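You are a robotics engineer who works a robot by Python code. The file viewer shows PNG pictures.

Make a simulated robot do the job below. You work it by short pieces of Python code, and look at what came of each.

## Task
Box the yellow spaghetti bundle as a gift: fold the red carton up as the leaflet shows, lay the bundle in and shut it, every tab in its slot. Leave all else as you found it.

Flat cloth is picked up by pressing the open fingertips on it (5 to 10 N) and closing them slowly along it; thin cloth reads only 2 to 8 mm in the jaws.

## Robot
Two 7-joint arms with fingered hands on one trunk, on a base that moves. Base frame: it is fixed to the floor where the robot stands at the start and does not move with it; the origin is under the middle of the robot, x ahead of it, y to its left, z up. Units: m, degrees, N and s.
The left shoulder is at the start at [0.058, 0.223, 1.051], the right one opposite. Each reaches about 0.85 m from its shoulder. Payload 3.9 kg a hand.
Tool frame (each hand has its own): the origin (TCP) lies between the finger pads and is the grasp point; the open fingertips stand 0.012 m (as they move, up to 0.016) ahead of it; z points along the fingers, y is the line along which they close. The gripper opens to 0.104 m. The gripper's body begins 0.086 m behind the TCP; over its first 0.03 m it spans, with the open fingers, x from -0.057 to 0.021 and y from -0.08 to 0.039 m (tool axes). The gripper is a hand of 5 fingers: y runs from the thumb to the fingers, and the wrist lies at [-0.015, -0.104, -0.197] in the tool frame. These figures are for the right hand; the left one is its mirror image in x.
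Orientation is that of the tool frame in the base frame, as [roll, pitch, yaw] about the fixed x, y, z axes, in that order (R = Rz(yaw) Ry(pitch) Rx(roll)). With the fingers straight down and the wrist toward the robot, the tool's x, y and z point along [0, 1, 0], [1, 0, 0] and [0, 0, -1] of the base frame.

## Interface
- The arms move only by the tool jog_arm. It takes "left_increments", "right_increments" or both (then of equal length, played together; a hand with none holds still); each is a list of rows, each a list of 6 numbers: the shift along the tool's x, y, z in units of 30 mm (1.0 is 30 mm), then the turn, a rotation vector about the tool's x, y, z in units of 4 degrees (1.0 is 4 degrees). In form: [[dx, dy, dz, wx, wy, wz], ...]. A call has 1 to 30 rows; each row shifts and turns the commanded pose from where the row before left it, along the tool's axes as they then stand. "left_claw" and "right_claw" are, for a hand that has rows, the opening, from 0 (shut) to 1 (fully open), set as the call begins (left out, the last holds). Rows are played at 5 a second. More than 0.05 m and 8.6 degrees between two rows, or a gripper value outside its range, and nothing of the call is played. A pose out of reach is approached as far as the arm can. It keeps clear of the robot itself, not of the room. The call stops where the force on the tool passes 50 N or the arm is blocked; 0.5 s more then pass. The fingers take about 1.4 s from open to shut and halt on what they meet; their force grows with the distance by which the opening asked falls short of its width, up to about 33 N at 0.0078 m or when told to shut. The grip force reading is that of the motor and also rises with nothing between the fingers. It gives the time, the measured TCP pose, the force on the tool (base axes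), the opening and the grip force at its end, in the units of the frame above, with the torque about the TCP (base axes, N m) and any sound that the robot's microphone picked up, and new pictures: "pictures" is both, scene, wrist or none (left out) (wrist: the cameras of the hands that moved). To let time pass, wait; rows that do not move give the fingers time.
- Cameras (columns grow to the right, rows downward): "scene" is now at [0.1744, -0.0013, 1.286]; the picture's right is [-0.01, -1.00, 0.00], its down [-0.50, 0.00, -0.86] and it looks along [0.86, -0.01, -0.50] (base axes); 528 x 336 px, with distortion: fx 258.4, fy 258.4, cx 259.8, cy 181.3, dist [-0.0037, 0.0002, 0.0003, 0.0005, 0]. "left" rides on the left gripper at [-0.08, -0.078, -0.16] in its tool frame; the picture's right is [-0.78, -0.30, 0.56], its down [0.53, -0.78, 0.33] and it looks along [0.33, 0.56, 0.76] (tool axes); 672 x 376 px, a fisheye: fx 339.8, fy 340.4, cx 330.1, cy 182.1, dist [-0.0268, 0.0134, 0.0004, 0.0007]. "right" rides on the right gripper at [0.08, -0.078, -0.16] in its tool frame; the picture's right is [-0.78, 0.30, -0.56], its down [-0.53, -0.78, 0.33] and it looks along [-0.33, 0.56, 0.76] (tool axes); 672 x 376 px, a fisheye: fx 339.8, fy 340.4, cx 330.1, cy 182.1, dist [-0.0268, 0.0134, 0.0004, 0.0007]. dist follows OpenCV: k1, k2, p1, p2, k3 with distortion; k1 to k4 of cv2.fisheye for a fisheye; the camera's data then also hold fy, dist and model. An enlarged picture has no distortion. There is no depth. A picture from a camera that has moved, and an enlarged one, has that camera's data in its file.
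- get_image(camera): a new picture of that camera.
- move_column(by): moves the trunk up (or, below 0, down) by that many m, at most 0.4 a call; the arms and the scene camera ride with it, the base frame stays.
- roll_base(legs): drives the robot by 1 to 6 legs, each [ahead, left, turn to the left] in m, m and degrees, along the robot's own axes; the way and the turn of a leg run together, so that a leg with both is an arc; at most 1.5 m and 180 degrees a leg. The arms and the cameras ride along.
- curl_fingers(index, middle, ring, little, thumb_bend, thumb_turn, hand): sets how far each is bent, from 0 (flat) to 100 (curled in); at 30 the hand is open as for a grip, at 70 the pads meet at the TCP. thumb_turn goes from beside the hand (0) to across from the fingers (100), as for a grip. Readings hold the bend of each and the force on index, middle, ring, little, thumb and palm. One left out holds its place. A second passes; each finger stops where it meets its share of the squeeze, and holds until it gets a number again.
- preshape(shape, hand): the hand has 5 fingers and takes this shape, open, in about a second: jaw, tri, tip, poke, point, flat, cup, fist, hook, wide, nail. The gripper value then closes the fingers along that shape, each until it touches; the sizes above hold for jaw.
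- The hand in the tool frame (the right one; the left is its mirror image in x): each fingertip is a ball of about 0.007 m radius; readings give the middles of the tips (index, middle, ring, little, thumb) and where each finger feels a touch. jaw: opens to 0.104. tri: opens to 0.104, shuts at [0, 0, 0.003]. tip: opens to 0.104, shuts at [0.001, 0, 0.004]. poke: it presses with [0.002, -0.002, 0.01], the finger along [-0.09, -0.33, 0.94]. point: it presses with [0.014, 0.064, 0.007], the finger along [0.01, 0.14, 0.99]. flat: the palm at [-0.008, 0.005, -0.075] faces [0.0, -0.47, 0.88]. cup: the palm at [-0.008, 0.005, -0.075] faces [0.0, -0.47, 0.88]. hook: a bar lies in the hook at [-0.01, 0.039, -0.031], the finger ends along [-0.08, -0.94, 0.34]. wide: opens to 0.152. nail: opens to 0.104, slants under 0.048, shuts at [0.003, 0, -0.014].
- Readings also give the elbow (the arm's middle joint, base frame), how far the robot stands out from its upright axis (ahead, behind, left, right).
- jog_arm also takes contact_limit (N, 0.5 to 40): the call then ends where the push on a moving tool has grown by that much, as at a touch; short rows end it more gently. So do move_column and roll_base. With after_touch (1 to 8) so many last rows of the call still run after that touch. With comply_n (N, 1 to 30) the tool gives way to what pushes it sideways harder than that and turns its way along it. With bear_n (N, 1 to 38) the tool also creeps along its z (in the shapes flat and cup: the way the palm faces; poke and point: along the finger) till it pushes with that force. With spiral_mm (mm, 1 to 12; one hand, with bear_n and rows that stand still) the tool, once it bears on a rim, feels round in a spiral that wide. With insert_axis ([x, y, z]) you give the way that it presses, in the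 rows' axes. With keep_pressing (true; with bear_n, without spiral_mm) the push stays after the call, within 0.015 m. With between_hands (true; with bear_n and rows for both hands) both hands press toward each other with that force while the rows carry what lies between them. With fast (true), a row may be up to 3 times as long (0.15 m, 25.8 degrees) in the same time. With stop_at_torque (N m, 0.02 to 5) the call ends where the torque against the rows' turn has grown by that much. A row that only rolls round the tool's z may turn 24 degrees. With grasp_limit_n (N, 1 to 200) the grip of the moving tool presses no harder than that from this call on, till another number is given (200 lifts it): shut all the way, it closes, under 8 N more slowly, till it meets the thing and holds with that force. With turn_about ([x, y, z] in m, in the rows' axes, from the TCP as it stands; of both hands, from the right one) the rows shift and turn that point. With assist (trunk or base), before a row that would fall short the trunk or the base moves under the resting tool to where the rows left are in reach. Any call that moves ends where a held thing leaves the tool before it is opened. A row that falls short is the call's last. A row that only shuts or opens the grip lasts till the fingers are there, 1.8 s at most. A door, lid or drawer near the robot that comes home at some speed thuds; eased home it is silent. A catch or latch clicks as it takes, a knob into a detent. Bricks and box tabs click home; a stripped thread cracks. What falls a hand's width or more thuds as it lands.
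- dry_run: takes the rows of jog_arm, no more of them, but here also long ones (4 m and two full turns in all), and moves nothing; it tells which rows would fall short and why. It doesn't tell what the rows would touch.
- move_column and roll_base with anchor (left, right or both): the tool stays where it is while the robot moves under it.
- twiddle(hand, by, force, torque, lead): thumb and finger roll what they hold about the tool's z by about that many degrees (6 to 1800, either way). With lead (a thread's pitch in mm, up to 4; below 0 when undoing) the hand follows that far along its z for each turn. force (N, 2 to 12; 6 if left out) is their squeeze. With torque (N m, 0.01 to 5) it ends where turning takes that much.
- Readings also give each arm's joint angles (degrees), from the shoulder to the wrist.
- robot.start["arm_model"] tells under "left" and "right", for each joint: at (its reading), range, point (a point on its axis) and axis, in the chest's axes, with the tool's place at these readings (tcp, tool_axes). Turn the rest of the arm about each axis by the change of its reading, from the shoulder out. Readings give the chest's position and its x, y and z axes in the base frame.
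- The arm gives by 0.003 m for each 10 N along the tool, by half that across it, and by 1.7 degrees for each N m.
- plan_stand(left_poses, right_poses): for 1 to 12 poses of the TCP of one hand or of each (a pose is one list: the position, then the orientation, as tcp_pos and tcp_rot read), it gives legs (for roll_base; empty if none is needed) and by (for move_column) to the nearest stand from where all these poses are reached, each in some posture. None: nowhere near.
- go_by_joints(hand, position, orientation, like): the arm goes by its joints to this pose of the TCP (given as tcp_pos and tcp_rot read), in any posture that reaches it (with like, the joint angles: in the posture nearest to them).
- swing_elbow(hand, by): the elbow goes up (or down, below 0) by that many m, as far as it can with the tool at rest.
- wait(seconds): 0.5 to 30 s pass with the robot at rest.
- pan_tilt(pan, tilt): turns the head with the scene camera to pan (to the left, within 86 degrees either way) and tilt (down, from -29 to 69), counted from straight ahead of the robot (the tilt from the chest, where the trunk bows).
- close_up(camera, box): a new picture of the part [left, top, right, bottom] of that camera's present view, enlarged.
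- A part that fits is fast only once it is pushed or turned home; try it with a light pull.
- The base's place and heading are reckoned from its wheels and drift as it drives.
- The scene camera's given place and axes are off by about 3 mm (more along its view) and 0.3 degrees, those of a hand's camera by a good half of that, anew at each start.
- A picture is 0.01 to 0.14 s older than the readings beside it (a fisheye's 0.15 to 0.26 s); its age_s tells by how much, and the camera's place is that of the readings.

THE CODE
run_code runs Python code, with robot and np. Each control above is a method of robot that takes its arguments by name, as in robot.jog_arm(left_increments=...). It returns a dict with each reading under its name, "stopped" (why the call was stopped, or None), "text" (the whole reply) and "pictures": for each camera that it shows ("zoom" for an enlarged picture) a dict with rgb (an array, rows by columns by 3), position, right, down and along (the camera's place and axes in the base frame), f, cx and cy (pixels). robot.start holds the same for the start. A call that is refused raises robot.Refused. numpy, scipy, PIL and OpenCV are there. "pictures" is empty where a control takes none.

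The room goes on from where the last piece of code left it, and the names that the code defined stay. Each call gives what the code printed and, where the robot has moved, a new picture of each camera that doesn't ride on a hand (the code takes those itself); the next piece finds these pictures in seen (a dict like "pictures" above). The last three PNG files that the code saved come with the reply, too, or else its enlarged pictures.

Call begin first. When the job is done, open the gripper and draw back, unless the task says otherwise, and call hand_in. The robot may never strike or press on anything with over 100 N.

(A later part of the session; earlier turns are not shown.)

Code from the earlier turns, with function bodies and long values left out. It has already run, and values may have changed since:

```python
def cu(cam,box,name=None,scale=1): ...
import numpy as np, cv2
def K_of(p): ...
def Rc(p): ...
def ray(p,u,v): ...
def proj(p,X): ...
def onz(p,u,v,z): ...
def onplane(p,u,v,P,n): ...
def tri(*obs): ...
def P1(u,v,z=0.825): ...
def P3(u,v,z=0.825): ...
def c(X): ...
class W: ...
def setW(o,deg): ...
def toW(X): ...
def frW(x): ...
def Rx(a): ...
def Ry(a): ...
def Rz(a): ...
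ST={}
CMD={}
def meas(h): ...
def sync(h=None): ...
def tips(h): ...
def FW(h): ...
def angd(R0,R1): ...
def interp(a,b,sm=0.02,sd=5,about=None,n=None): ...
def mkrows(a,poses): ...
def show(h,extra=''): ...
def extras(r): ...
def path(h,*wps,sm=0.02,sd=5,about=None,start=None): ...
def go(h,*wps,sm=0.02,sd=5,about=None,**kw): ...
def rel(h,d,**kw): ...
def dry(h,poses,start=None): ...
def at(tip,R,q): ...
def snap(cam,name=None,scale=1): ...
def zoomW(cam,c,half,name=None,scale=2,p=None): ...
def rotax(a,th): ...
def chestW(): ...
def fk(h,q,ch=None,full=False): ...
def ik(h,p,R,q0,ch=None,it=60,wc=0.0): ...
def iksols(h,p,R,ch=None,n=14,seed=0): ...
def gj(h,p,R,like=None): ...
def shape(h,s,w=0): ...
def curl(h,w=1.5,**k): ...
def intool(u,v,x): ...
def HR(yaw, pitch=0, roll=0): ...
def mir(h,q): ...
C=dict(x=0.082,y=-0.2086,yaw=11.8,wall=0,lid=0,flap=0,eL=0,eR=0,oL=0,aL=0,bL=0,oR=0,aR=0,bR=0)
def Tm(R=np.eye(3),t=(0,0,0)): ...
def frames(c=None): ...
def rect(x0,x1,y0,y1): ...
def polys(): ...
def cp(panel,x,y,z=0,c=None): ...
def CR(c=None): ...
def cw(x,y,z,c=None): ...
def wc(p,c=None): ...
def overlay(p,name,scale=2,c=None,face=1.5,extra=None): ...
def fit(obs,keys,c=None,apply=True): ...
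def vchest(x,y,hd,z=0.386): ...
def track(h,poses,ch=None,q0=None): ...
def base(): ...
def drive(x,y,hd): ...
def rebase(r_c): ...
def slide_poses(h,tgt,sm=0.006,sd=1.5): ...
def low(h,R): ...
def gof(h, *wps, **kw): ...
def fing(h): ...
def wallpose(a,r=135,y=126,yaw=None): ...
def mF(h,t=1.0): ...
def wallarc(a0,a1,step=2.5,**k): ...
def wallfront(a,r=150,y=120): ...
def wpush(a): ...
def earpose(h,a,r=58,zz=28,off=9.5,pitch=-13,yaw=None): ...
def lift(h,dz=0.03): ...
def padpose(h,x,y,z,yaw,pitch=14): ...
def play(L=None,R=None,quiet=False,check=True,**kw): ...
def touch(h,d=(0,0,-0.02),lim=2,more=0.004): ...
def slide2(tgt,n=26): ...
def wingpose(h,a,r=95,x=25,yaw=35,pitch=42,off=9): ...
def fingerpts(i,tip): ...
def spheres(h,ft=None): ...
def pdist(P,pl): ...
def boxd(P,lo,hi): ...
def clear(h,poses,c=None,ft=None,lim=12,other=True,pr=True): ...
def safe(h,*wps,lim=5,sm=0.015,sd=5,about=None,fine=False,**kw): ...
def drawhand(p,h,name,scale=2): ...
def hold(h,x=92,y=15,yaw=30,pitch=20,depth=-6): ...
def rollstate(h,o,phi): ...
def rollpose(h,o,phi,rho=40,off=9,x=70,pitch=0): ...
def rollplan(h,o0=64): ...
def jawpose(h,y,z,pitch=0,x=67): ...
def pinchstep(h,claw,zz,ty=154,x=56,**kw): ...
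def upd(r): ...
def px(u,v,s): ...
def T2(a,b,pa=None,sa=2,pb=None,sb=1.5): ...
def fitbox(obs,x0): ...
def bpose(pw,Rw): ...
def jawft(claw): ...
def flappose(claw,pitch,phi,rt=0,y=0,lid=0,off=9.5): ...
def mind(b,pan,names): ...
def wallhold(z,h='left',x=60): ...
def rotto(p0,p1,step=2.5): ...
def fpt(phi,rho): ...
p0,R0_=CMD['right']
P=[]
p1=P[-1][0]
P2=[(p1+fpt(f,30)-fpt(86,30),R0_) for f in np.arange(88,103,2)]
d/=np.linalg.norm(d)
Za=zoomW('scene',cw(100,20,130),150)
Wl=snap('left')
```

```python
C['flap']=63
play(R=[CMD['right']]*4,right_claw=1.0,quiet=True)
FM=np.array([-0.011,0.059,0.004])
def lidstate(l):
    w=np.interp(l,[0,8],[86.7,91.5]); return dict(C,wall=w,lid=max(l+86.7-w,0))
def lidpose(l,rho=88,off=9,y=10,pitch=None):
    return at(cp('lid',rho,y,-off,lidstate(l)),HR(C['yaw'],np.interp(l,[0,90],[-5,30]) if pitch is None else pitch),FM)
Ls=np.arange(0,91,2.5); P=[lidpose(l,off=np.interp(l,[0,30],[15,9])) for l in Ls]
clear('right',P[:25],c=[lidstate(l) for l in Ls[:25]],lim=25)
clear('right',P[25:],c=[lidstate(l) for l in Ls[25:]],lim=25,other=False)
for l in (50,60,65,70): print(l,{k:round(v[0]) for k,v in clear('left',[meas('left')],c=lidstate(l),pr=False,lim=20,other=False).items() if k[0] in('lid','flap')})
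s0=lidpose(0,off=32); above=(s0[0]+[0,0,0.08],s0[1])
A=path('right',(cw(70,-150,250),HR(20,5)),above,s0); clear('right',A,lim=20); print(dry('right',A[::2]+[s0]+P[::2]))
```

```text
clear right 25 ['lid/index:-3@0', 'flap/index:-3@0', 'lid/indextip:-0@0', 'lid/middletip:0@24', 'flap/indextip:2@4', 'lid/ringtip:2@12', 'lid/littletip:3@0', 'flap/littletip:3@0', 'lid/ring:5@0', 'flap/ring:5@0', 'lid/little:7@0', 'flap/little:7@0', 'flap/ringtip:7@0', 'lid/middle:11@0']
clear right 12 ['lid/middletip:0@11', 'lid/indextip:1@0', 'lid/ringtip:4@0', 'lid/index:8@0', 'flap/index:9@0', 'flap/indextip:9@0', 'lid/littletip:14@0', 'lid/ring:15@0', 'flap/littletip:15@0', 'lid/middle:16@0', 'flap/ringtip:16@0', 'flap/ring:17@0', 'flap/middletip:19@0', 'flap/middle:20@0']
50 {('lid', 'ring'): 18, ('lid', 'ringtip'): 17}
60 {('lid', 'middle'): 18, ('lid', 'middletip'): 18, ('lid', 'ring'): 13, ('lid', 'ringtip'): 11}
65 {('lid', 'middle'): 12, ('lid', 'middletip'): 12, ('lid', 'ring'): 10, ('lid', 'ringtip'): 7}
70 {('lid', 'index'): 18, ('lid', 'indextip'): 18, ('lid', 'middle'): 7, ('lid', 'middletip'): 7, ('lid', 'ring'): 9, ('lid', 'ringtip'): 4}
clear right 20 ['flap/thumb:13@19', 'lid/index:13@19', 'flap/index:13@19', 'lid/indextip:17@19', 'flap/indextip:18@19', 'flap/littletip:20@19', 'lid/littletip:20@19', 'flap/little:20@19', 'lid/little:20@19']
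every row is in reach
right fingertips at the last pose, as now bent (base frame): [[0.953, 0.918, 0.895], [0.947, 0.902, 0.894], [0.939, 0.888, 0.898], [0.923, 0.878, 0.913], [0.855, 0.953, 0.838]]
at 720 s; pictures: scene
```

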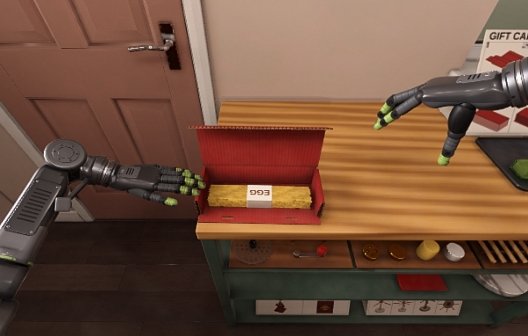

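```python
safe('right',(cw(70,-150,250),HR(20,5)),above,lim=8,quiet=True,fine=True)
go('right',s0,sm=0.01,quiet=True)
play(R=path('right',P[0],sm=0.004)+P[1:13]); print(mF('right')); fing('right'); fing('left')
Wl=snap('left'); overlay(Wl,'a.png',1.3,c=lidstate(30))
play(R=P[13:25]); print(mF('right')); fing('right'); fing('left')
Wl=snap('left'); overlay(Wl,'b.png',1.3,c=lidstate(60))
Za=zoomW('scene',cw(50,20,70),130); overlay(Za,'c.png',c=lidstate(60))
```

```text
R p=[  62.  -122.2  141. ] err=[ 2.6 -0.2 -0.8]/0.9 F=[ 3.4 -1.5  1.2] ff=[4.4, 0.0, 0.1, 0.1, 0.0, 0.0] gap=96.2 q=[111, 15, -102, 108, 58, -84, 100] 
[ 3.49 -1.57  2.36]
right [36.0, 30.0, 30.0, 30.0, 33.0, 97.0] [4.1, 0.0, 0.0, 0.1, 0.0, 0.0] [[88.6, 25.8, 142.4], [96.4, 9.5, 143.5], [96.4, -7.2, 147.9], [90.9, -23.1, 166.5], [-22.2, 21.5, 132.6]] [ 3.7 -2.2  2.6]
left [0.0, 0.0, 2.0, 2.0, 32.0, 0.0] [4.7, 4.7, 1.7, 0.1, 0.1, 0.0] [[35.1, 141.3, 67.6], [59.0, 132.5, 65.9], [80.5, 145.7, 65.7], [100.6, 171.6, 65.6], [2.6, 183.8, 71.7]] [-0.9 -0.7 10.2]
R p=[  25.5 -121.5  103.1] err=[ 1.5 -0.6  0. ]/0.6 F=[4.  0.1 3. ] ff=[3.6, 0.0, 0.0, 0.0, 0.1, 0.0] gap=96.2 q=[107, 11, -108, 120, 41, -93, 117] 
[ 2.99 -0.5   2.08]
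right [36.0, 30.0, 30.0, 30.0, 33.0, 97.0] [2.8, 0.1, 0.0, 0.0, 0.0, 0.1] [[50.2, 25.8, 114.7], [58.3, 10.3, 117.4], [57.6, -6.5, 121.8], [48.5, -22.3, 138.9], [-55.8, 21.9, 83.5]] [ 2.8 -0.2  1.5]
left [0.0, 0.0, 0.0, 3.0, 32.0, 0.0] [6.3, 5.4, 0.3, 0.0, 0.0, 0.0] [[36.2, 143.2, 65.6], [59.2, 134.6, 64.8], [79.7, 145.2, 66.2], [99.2, 173.1, 64.9], [2.9, 184.7, 71.5]] [-0.9 -1.2 10.8]
at 739 s; pictures: scene, a.png, b.png, c.png
```

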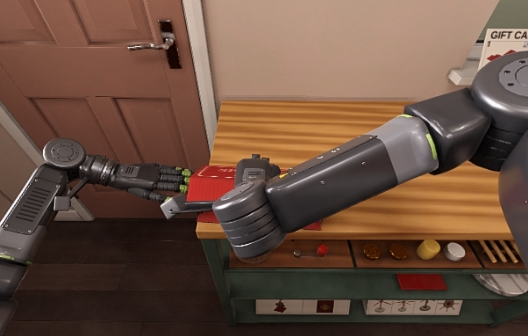

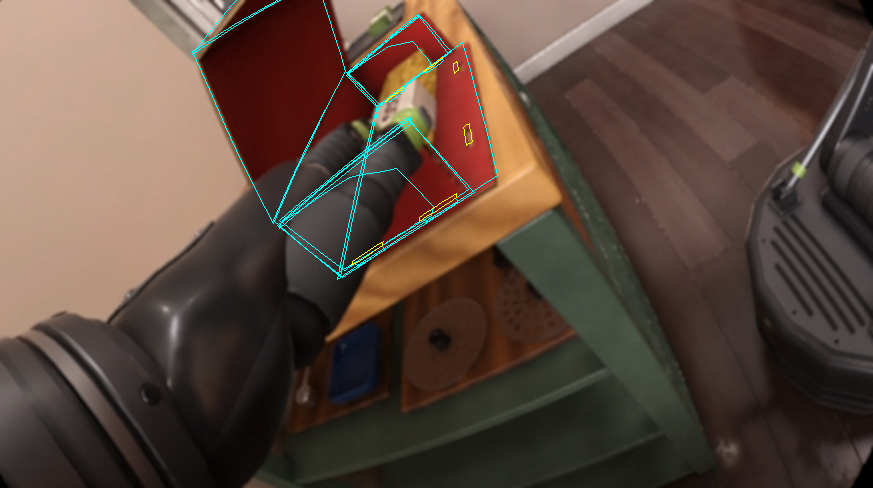

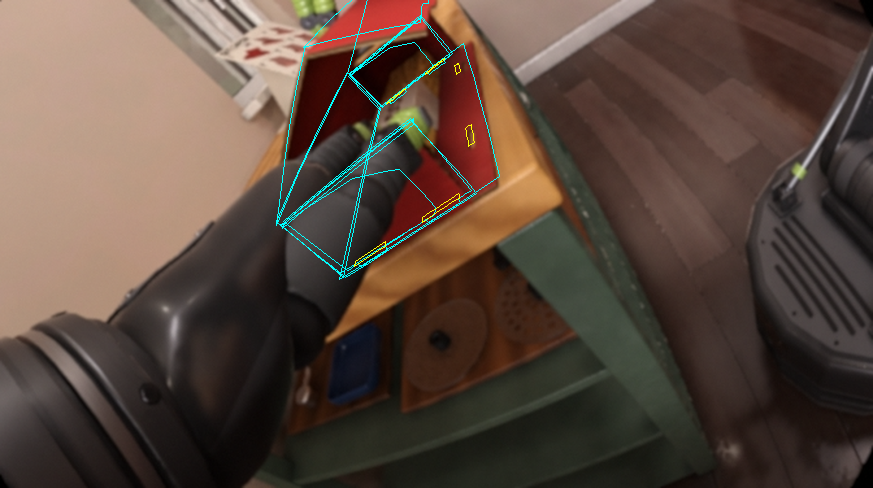

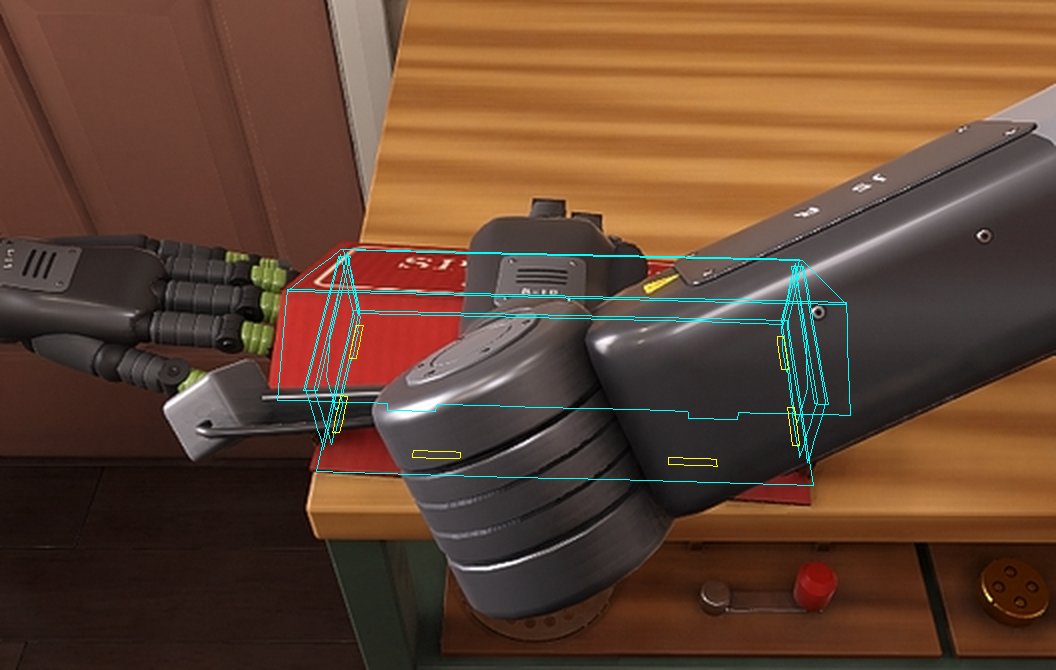

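```python
fit([(Za,2,'base',(0,143.2,1.5),(310,472)),(Za,2,'base',(0,-143.2,1.5),(810,503))],['x','y','yaw'])
r=fit([(Za,2,'flap',(0,142.7,-1.5),(280,286)),(Za,2,'flap',(57.5,142.7,-1.5),(271,386)),(Wl,1.3,'flap',(0,142.7,0),(303,45))],['lid','flap'],c=lidstate(60),apply=False)
fing('right')
rel('right',[0.005,0,-0.002],sm=0.002); print(mF('right'))
go('left',(CMD['left'][0]+[0,0,0.013],None),sm=0.003,quiet=True); sync('left'); fing('left')
go('left',(CMD['left'][0]+[0,0.05,0.004],None),sm=0.008,quiet=True); print(mF('right')); fing('right')
Wl=snap('left'); overlay(Wl,'b.png',1.3,c=lidstate(60))
Za=zoomW('scene',cw(50,20,70),130); overlay(Za,'c.png',c=lidstate(60))
```

```text
{'x': 0.0175, 'y': -0.1383, 'yaw': -4.1} res [ 0.4  0.1 -0.4  0. ]
{'lid': 54.1, 'flap': 60.5} res [ 1.5 -2.2 -6.2  8.2 -5.6 -1.1]
right [36.0, 30.0, 30.0, 30.0, 33.0, 97.0] [2.8, 0.1, 0.0, 0.0, 0.0, 0.1] [[55.5, 24.6, 114.7], [64.2, 9.3, 117.4], [64.1, -7.4, 121.8], [55.7, -23.6, 138.9], [-50.3, 16.5, 83.5]] [ 2.8 -0.2  1.5]
R p=[  29.7 -120.6  101.1] err=[0.6 0.3 0. ]/0.4 F=[ 0.6 -0.3  3.8] ff=[2.3, 0.0, 0.1, 0.1, 0.0, 0.0] gap=101.5 q=[108, 11, -109, 119, 42, -92, 117] 
[ 0.68 -0.33  2.61]
left [3.0, 2.0, 0.0, 3.0, 32.0, 0.0] [1.8, 1.5, 0.0, 0.0, 0.0, 0.0] [[36.2, 141.8, 67.3], [60.1, 133.1, 66.7], [80.6, 142.9, 71.5], [99.2, 172.6, 71.4], [2.5, 180.4, 79.0]] [-0.2 -0.9  3.2]
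[0.1  0.07 1.96]
right [36.0, 30.0, 30.0, 30.0, 30.0, 97.0] [1.7, 0.1, 0.0, 0.0, 0.0, 0.0] [[60.0, 27.8, 111.0], [68.7, 10.5, 113.9], [68.6, -6.2, 118.3], [60.3, -22.4, 135.5], [-45.9, 17.6, 80.3]] [ 0.3 -0.1  2. ]
at 746 s; pictures: scene, b.png, c.png
```

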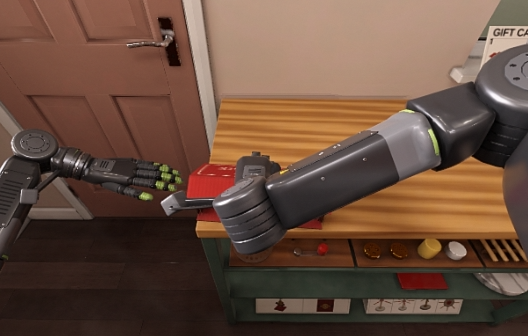

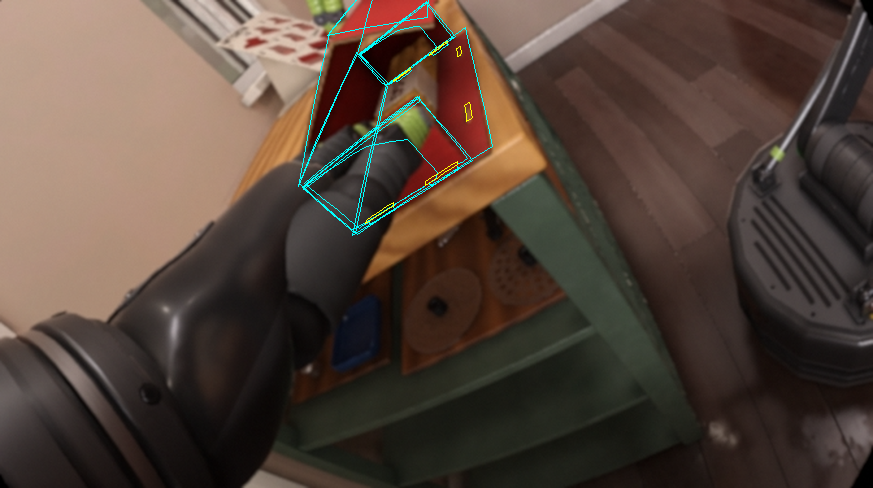

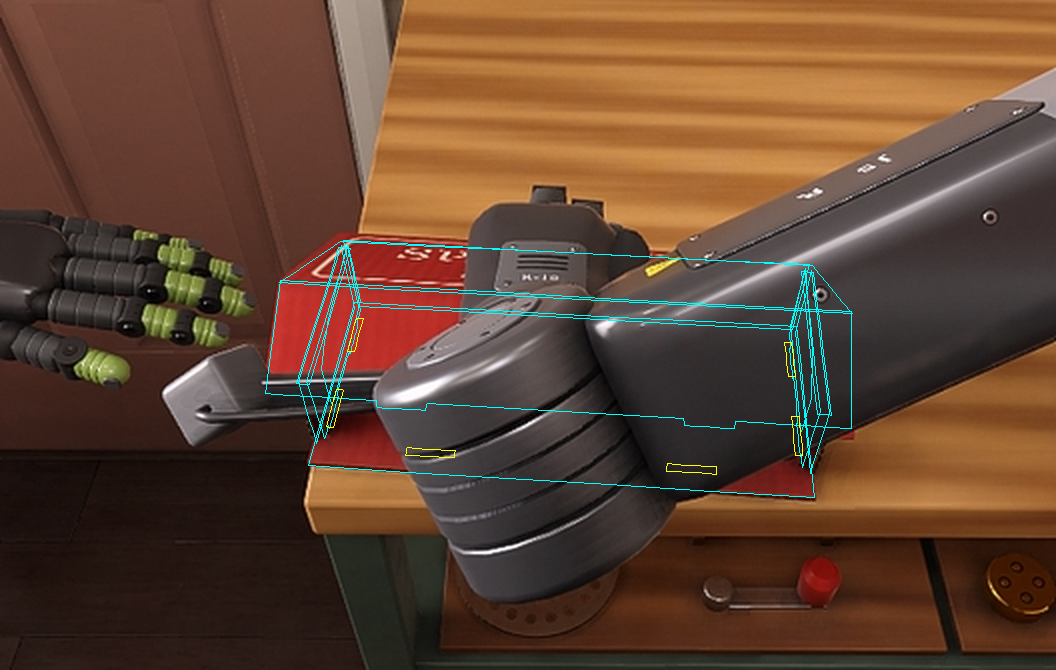

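```python
C.update(wall=88,lid=60,flap=62)
FI=np.array(ST['right_fingertips'][0]); p,R=CMD['right']; t0=wc(p+R@FI); H=np.array([129.5,62.0])
v=t0[[0,2]]-H; rad=np.linalg.norm(v); a0=np.degrees(np.arctan2(v[1],-v[0])); print(t0,rad,a0)
pit0=np.degrees(np.arcsin((R@[0,0,1])[:2]@(Rz(C['yaw'])@[1,0,0])[:2])); print(pit0)
def arcpose(a,pitch,rad=None,y=26): 
    return at(cw(H[0]-RAD*np.cos(np.radians(a)),y,H[1]+RAD*np.sin(np.radians(a))),HR(C['yaw'],pitch),FI)
RAD=rad
P=[arcpose(a,np.interp(a,[12,a0],[30,pit0])) for a in np.linspace(a0,12,16)[1:]]
play(R=P); print(mF('right')); fing('right')
r=upd(robot.swing_elbow(hand='right',by=-0.15)); show('right')
Wl=snap('left'); overlay(Wl,'b.png',1.3,c=dict(C,lid=85))
Za=zoomW('scene',cw(50,0,50),120); overlay(Za,'c.png',c=dict(C,lid=85))
Wr=snap('right'); overlay(Wr,'a.png',1.4,c=dict(C,lid=85))
```

```text
[ 59.3468  26.7685 112.446 ] 86.40759310541293 35.71926915208437
18.318356134180846
R p=[  20.7 -117.5   57.6] err=[ 2.8  1.4 -1.2]/0.6 F=[ 1.5 -0.1  3.1] ff=[3.6, 0.0, 0.0, 0.0, 0.1, 0.0] gap=101.0 q=[101, 3, -120, 119, 26, -104, 130] 
[1.6  0.   3.14]
right [36.0, 30.0, 30.0, 30.0, 30.0, 97.0] [3.4, 0.0, 0.0, 0.0, 0.1, 0.0] [[46.7, 27.1, 78.3], [54.8, 10.1, 83.6], [53.2, -6.7, 87.7], [40.9, -22.6, 102.7], [-49.9, 21.0, 26.7]] [1.  0.3 3. ]
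R p=[  17.8 -117.4   57.2] err=[-0.1  1.5 -1.6]/0.3 F=[ 0.8 -0.2  1.6] ff=[2.2, 0.1, 0.0, 0.0, 0.0, 0.0] gap=100.8 q=[73, 12, -96, 119, 0, -111, 98]
at 752 s; pictures: scene, b.png, c.png, a.png
```

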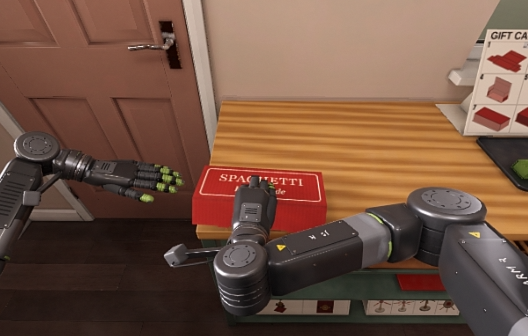

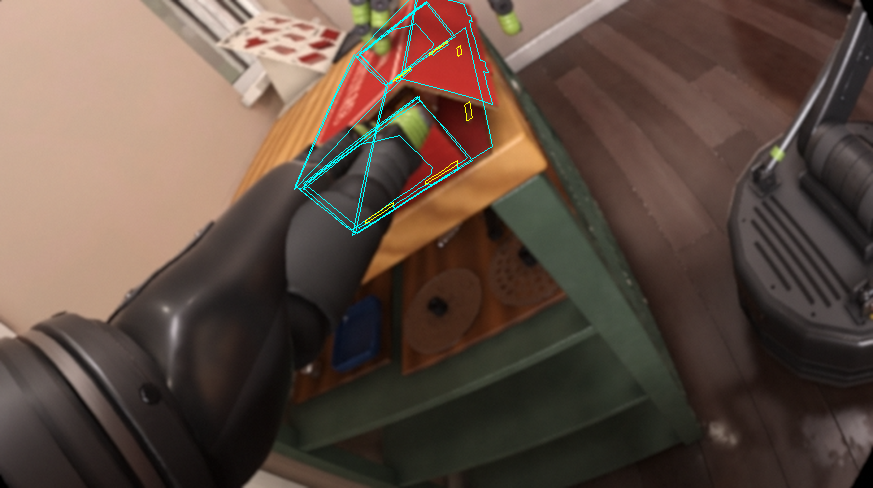

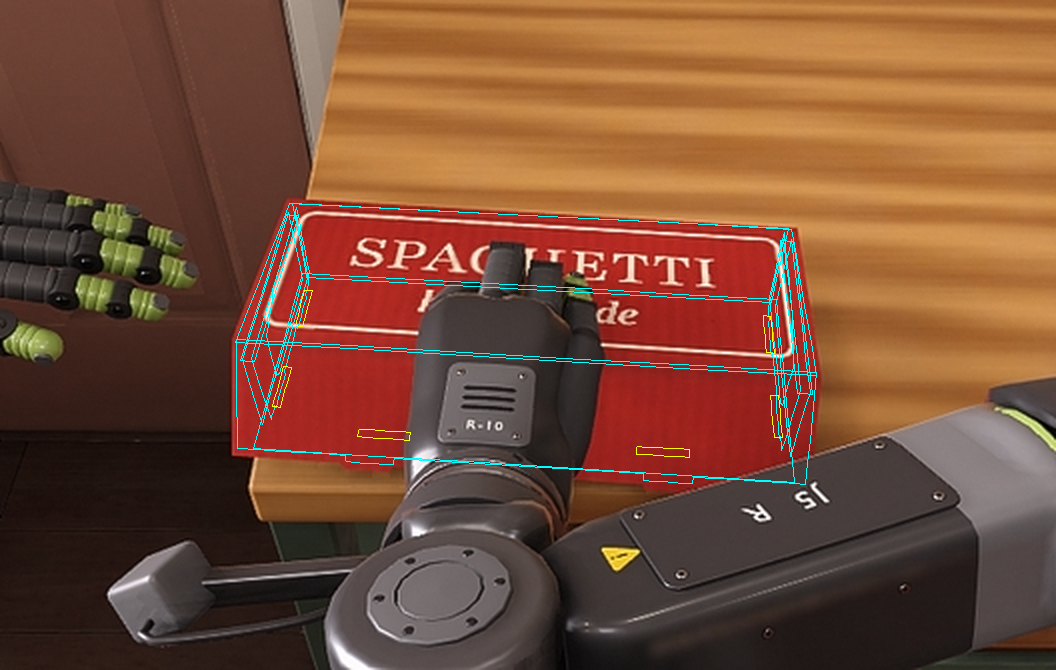

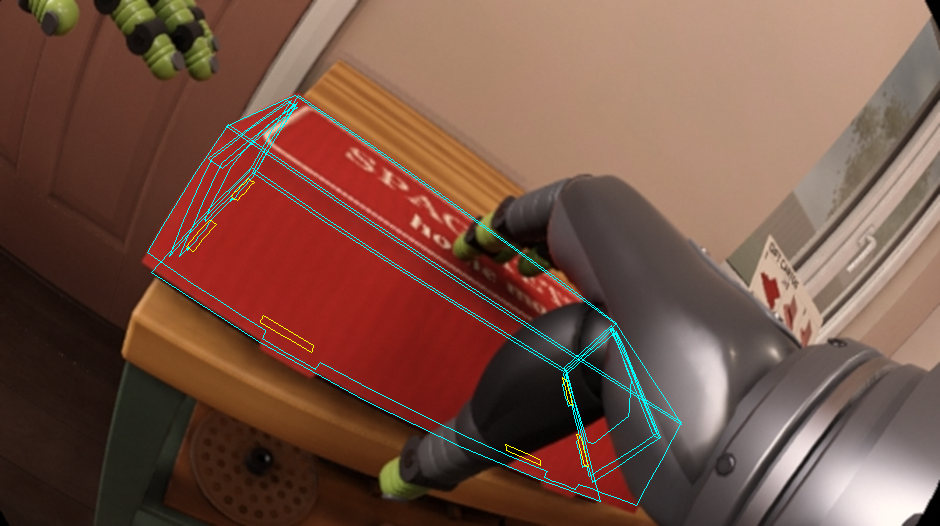

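```python
C.update(wall=88,lid=85.5,flap=63)
IL=np.array(ST['left_fingertips'][0])
def back(x,zz,yaw,pitch,y=25): return at(cw(x,y,zz),HR(C['yaw']+yaw,pitch),IL)
for yaw,pitch in ((-45,-35),(-60,-30),(-60,-45),(-30,-40)):
    print(yaw,pitch); clear('left',[back(139,42,yaw,pitch)],lim=28)
    print(dry('left',path('left',back(90,130,-70,0,y=170),back(150,110,yaw,pitch,y=60),back(139,42,yaw,pitch),about=IL)).split('\n')[0])
```

```text
-45 -35
clear left 1 ['wall/index:-1@0', 'wall/indextip:-1@0', 'lid/index:-1@0', 'lid/indextip:-1@0', 'lid/thumbtip:9@0', 'lid/middle:17@0', 'wall/middle:17@0', 'wall/middletip:19@0', 'lid/middletip:20@0', 'wall/thumbtip:23@0', 'lid/thumb:25@0', 'table/middletip:25@0']
every row is in reach
-60 -30
clear left 1 ['wall/index:-1@0', 'wall/indextip:-1@0', 'lid/index:-1@0', 'lid/indextip:-1@0', 'lid/thumbtip:7@0', 'wall/middle:19@0', 'lid/middle:19@0', 'wall/middletip:21@0', 'lid/middletip:22@0', 'lid/thumb:23@0', 'wall/thumbtip:24@0', 'table/middletip:26@0']
every row is in reach
-60 -45
clear left 1 ['wall/index:2@0', 'wall/indextip:2@0', 'lid/index:2@0', 'lid/indextip:2@0', 'lid/thumbtip:11@0', 'wall/middle:22@0', 'lid/middle:22@0', 'wall/thumbtip:22@0', 'wall/middletip:22@0', 'lid/middletip:24@0', 'table/middletip:25@0']
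every row is in reach
-30 -40
clear left 1 ['wall/index:0@0', 'wall/indextip:0@0', 'lid/index:0@0', 'lid/indextip:0@0', 'lid/thumbtip:11@0', 'wall/middle:14@0', 'lid/middle:14@0', 'wall/middletip:16@0', 'lid/middletip:17@0', 'wall/thumbtip:19@0', 'lid/ring:21@0', 'wall/ring:21@0', 'wall/ringtip:22@0', 'lid/ringtip:23@0']
every row is in reach
at 752 s; pictures: scene
```

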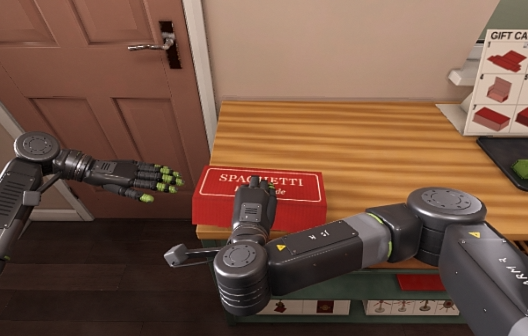

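```python
safe('left',(CMD['left'][0]+[0,0,0.03],None),back(100,130,-65,-5,y=170),back(155,110,-40,-45,y=50),back(150,70,-40,-45),about=IL,lim=10,quiet=True,fine=True)
go('left',back(146,42,-40,-45),sm=0.006,quiet=True)
go('left',back(139.5,42,-40,-45),sm=0.002); fing('left'); fing('right')
Za=zoomW('scene',cw(60,0,50),120); overlay(Za,'c.png')
Wl=snap('left'); overlay(Wl,'b.png',1.3)
```

```text
L p=[106.8 -57.2  94.3] err=[ 1.3 -0.7  1.5]/0.2 F=[-0.7 -0.9 -0.3] ff=[0.0, 0.0, 0.1, 0.0, 0.0, 0.0] gap=0.0 q=[91, 8, -78, 53, 80, -104, 0] 
left [0.0, 0.0, 0.0, 2.0, 32.0, 0.0] [0.0, 0.0, 0.1, 0.0, 0.0, 0.0] [[140.7, 24.5, 43.2], [157.8, 38.7, 32.7], [169.9, 56.4, 40.9], [175.5, 80.6, 65.6], [113.5, 8.6, 86.8]] [-0.7 -0.9 -0.3]
right [36.0, 30.0, 30.0, 30.0, 30.0, 97.0] [1.8, 0.1, 0.0, 0.0, 0.0, 0.1] [[47.5, 26.7, 78.5], [54.5, 9.3, 83.5], [52.9, -7.4, 87.7], [40.6, -23.3, 102.7], [-50.3, 20.3, 26.7]] [0.8 0.1 0.9]
at 762 s; pictures: scene, c.png, b.png
```

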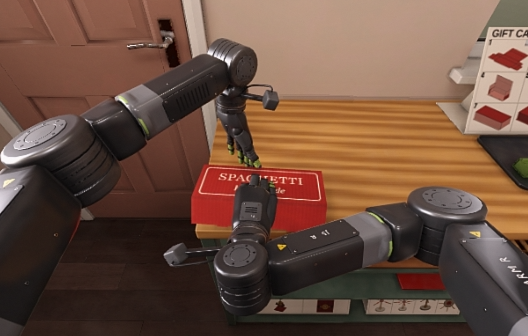

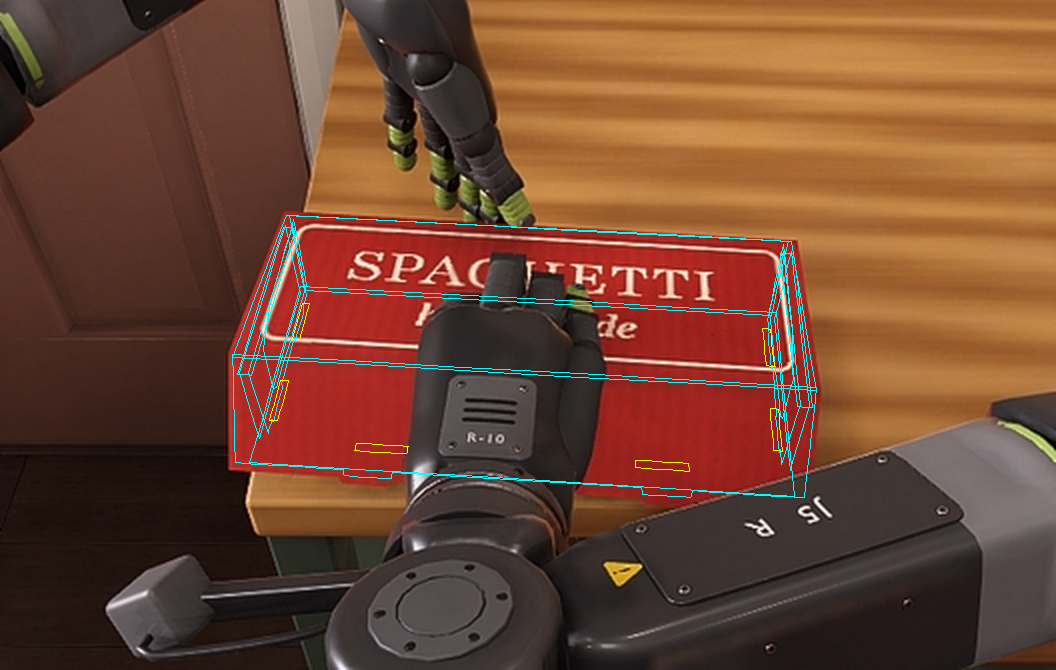

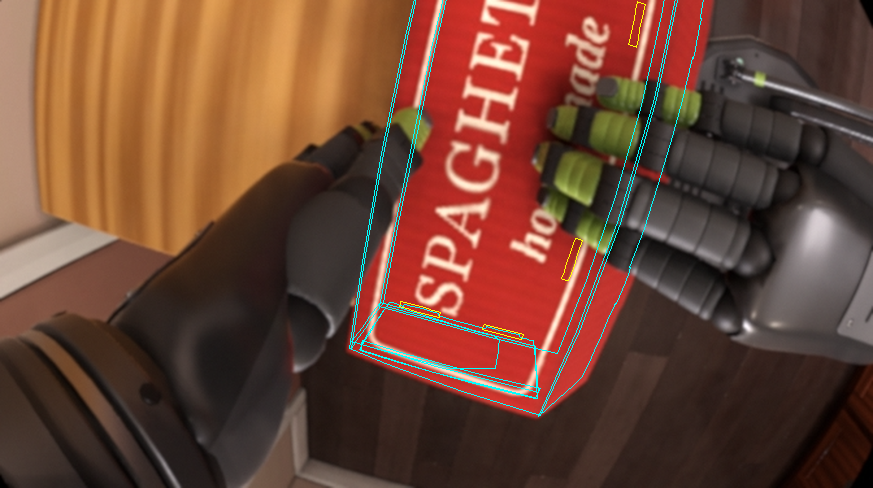

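```python
def shutpose(claw,xf,zf=77.5,zt=27,y=26):
    ft=jawft(claw); g=(ft[0,1]-ft[4,1])*1000; pitch=np.degrees(np.arcsin((zf-zt)/g))
    return at(cw(xf,y,zf),HR(C['yaw'],pitch),ft[0])
def shutstep(claw,xf,**k):
    ps=path('right',shutpose(claw,xf,**k),sm=0.003,sd=1.5); r=play(R=ps,right_claw=claw,quiet=True)
    print(claw,mF('right',0.6),ST['right_bend'][::4],ST['right_finger forces'],np.round(wc(tips('right'))[[0,1,4]],1).tolist(),'L',ST['left_finger forces'][:2])
for claw in (0.92,0.85,0.78,0.72,0.67):
    shutstep(claw,48)
Wr=snap('right'); overlay(Wr,'a.png',1.4,c=dict(C,flap=75))
Za=zoomW('scene',cw(30,0,40),110,'c.png')
```

```text
0.92 [0.17 0.16 2.41] [32.0, 34.0] [1.1, 1.1, 0.0, 0.0, 0.1, 0.0] [[50.5, 27.2, 76.9], [50.5, 9.3, 77.6], [-49.5, 21.6, 26.9]] L [0.1, 0.1]
0.85 [0.67 0.17 2.54] [35.0, 34.0] [2.7, 0.0, 0.1, 0.0, 0.0, 0.0] [[48.1, 26.1, 74.3], [51.0, 8.9, 78.1], [-35.6, 20.5, 28.1]] L [0.0, 0.0]
0.78 [-0.36  0.56  1.88] [36.0, 34.0] [1.9, 0.1, 0.1, 0.0, 0.0, 0.0] [[49.7, 26.1, 73.2], [54.2, 8.9, 78.8], [-30.2, 19.9, 24.9]] L [0.1, 0.0]
0.72 [-0.79 -0.08  1.77] [36.0, 34.0] [1.2, 0.1, 0.0, 0.0, 0.7, 0.1] [[52.3, 26.2, 74.9], [56.6, 9.0, 80.7], [-26.6, 20.3, 23.5]] L [0.1, 0.0]
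0.67 [-1.57 -0.08  1.29] [37.0, 34.0] [0.1, 0.1, 0.0, 0.0, 1.1, 0.0] [[53.2, 26.1, 77.5], [58.1, 8.2, 83.1], [-23.1, 19.6, 22.2]] L [0.0, 0.1]
at 769 s; pictures: scene, a.png, c.png
```

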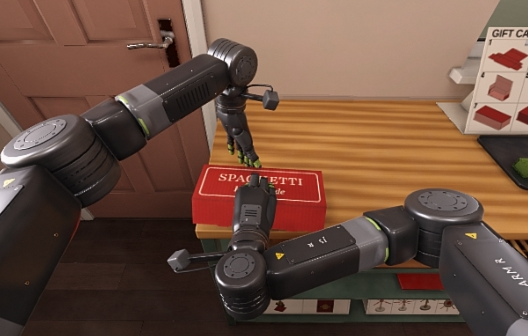

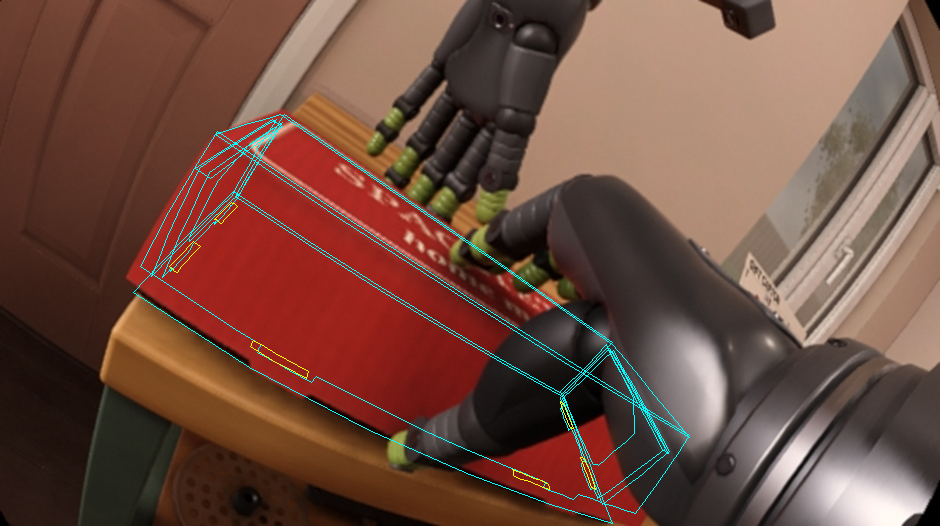

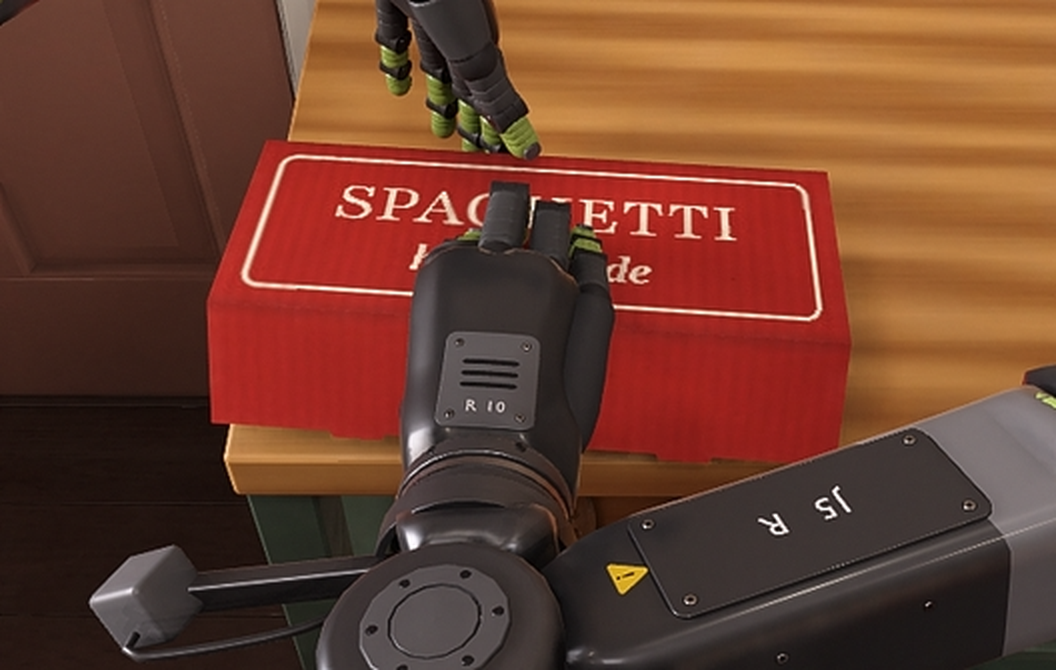

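```python
def thumbto(xt,zt,zf=77,y=20):
    ft=np.array(ST['right_fingertips']); d=(ft[0]-ft[4])*1000; g=np.hypot(d[1],d[2]); pitch=np.degrees(np.arcsin((zf-zt)/g)+np.arctan2(d[2],d[1]))
    tg=at(cw(xt,y,zt),HR(C['yaw'],pitch),ft[4]); r=go('right',tg,sm=0.002,sd=1,quiet=True)
    print(round(pitch),mF('right',0.6),ST['right_bend'][::4],ST['right_finger forces'],np.round(wc(tips('right'))[[0,1,4]],1).tolist(),'L',ST['left_finger forces'][:2],np.round(wc(tips('left'))[0],1))
    return r
for xt in (-16,-9,-3): thumbto(xt,21.5)
Wr=zoomW('right',cw(10,70,15),130,'a.png',1.3)
Za=zoomW('scene',cw(30,0,40),110); overlay(Za,'c.png',c=dict(C,flap=86))
```

```text
37 [-1.6   0.31  1.18] [36.0, 34.0] [0.6, 0.0, 0.0, 0.0, 1.1, 0.1] [[61.7, 26.5, 75.2], [66.1, 9.3, 80.7], [-15.4, 20.8, 20.1]] L [0.0, 0.1] [140.7  24.1  43.3]
37 [-2.16  0.48  0.55] [36.0, 34.0] [0.2, 0.1, 0.1, 0.0, 2.1, 0.0] [[68.7, 26.4, 75.7], [73.1, 9.2, 81.3], [-9.5, 20.5, 18.7]] L [2.3, 0.1] [141.6  23.2  43. ]
36 [-3.5   0.21  0.01] [36.0, 34.0] [0.2, 0.0, 0.0, 0.0, 2.9, 0.1] [[78.5, 25.5, 74.9], [81.7, 8.9, 80.0], [-3.7, 20.2, 19.2]] L [2.6, 0.1] [142.3  24.2  44.4]
at 775 s; pictures: scene, a.png, c.png
```

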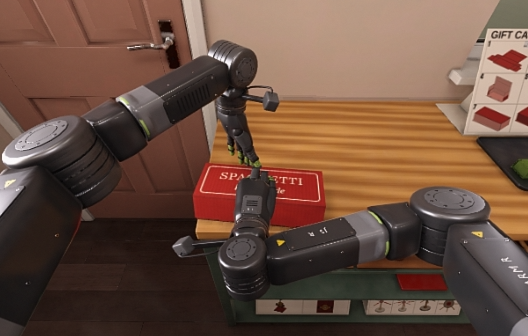

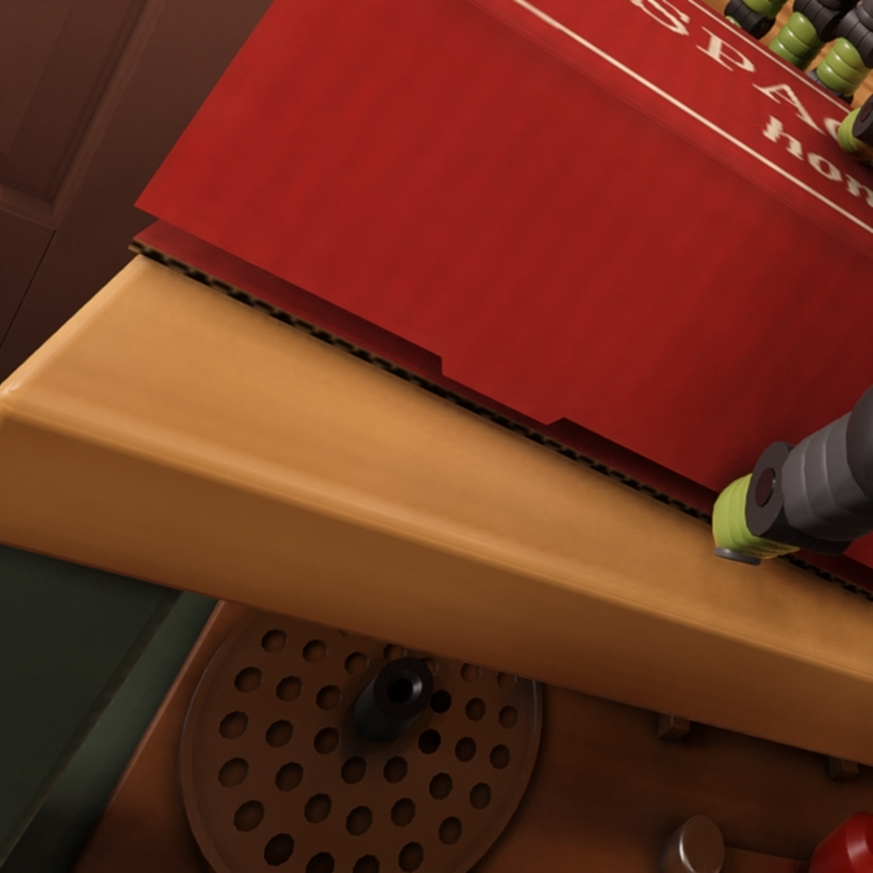

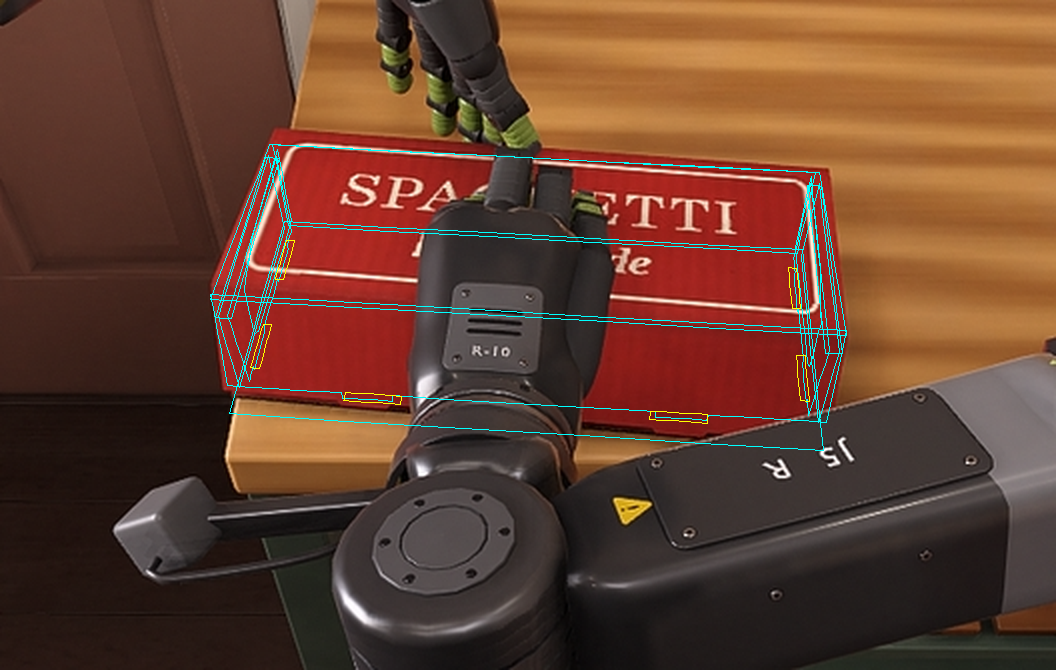

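```python
obs=[(Wr,1.3,'base',(0,143.2,1.5),(131,241)),(Wr,1.3,'flap',(57.5,142.7,-1.5),(135,207)),(Wr,1.3,'flap',(57.5,87.5,-1.5),(442,356)),(Wr,1.3,'flap',(61,87,-1.5),(442,374)),(Wr,1.3,'flap',(61,63,-1.5),(548,424)),
 (Za,2,'lid',(0,142.7,-1.5),(277,130)),(Za,2,'lid',(0,-142.7,-1.5),(829,168)),(Za,2,'lid',(115.3,142.7,-1.5),(211,288)),(Za,2,'lid',(115.3,-142.7,-1.5),(846,333)),(Za,2,'flap',(57.5,142.7,-1.5),(221,388)),(Za,2,'base',(0,143.2,1.5),(236,398))]
C['flap']=80
fit(obs,['x','y','yaw','wall','lid','flap'])
print('tab',wc(cp('flap',61,75)),'hinge',wc(cp('flap',0,0)),wc(cp('lid',0,0))); fing('right'); fing('left')
```

```text
{'x': 0.0244, 'y': -0.1389, 'yaw': -5.3, 'wall': 90.3, 'lid': 85.7, 'flap': 78.1} res [-2.8 -3.4 -0.7 -1.8  3.6 -0.1 -4.2 -1.9  4.3  2.6  0.3  0.7 -3.3 -1.5  5.1  1.3  0.2  2.9  7.5  3.3 -1.3 -1.2]
tab [-4.6973 75.     11.3489] hinge [11.9775 -0.     70.0255] [126.9978  -0.      61.9992]
right [36.0, 35.0, 38.0, 39.0, 34.0, 98.0] [0.2, 0.0, 0.0, 0.0, 2.9, 0.1] [[70.9, 27.2, 74.9], [74.5, 10.6, 80.0], [69.3, -5.4, 80.7], [60.2, -21.7, 92.5], [-11.1, 20.1, 19.2]] [-2.8  0.2  0.3]
left [0.0, 0.0, 0.0, 2.0, 32.0, 0.0] [2.6, 0.1, 0.0, 0.0, 0.0, 0.0] [[134.7, 27.3, 44.4], [150.7, 43.1, 32.6], [162.2, 61.1, 40.8], [167.3, 84.9, 64.8], [106.9, 11.9, 86.4]] [ 2.5 -0.4 -0.3]
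at 775 s; pictures: none, as the robot has not moved
```

```python
IL=np.array(ST['left_fingertips'][0]); p,R=CMD['left']; tip=p+R@IL
tg=at(tip+[-0.001,0,0],Rz(24)@R,IL); P=path('left',tg,sd=2.5,about=IL); clear('left',P,lim=25)
play(L=P); fing('left')
for xt in (-5,0,4): thumbto(xt,21.5,zf=75)
Wr=zoomW('right',cw(10,70,15),130,'a.png',1.3)
Za=zoomW('scene',cw(30,0,40),110); overlay(Za,'c.png',c=dict(C,flap=92))
```

```text
clear left 10 ['wall/indextip:-4@9', 'wall/index:-1@9', 'lid/index:-1@9', 'lid/indextip:-1@9', 'wall/littletip:3@9', 'lid/littletip:3@9', 'wall/middletip:4@9', 'wall/middle:5@9', 'lid/middle:5@9', 'wall/ring:8@9', 'wall/ringtip:8@9', 'lid/ring:8@9', 'lid/ringtip:8@9', 'lid/middletip:9@9']
L p=[ 81.5 -83.7  93.5] err=[0.1 0.5 0.7]/0.6 F=[ 3.   0.1 -0.4] ff=[3.1, 0.0, 0.0, 0.1, 0.1, 0.0] gap=96.3 q=[92, 10, -81, 59, 86, -103, 29] 
left [0.0, 0.0, 0.0, 2.0, 32.0, 0.0] [3.1, 0.0, 0.0, 0.1, 0.1, 0.0] [[132.3, 27.9, 44.3], [140.5, 49.0, 32.7], [143.7, 70.1, 41.1], [138.9, 93.6, 66.4], [112.9, 2.3, 86.0]] [ 3.   0.1 -0.4]
34 [-5.    0.88  1.17] [35.0, 34.0] [1.9, 0.0, 0.1, 0.0, 3.5, 0.0] [[80.0, 27.3, 73.6], [83.3, 10.3, 77.9], [-4.7, 21.9, 18.6]] L [5.7, 0.0] [133.1  27.8  45.4]
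33 [-4.46  1.12  0.77] [35.0, 35.0] [1.6, 0.0, 0.0, 0.0, 3.8, 0.0] [[85.0, 26.1, 73.4], [88.4, 9.1, 77.7], [-1.2, 20.4, 19.5]] L [4.2, 0.0] [133.4  29.3  43.7]
33 [-4.79  1.12  0.81] [36.0, 33.0] [2.2, 0.0, 0.1, 0.0, 4.0, 0.0] [[89.1, 27.8, 74.3], [92.6, 9.9, 79.1], [3.2, 20.7, 20.5]] L [4.5, 0.1] [133.6  27.7  43.1]
at 783 s; pictures: scene, a.png, c.png
```

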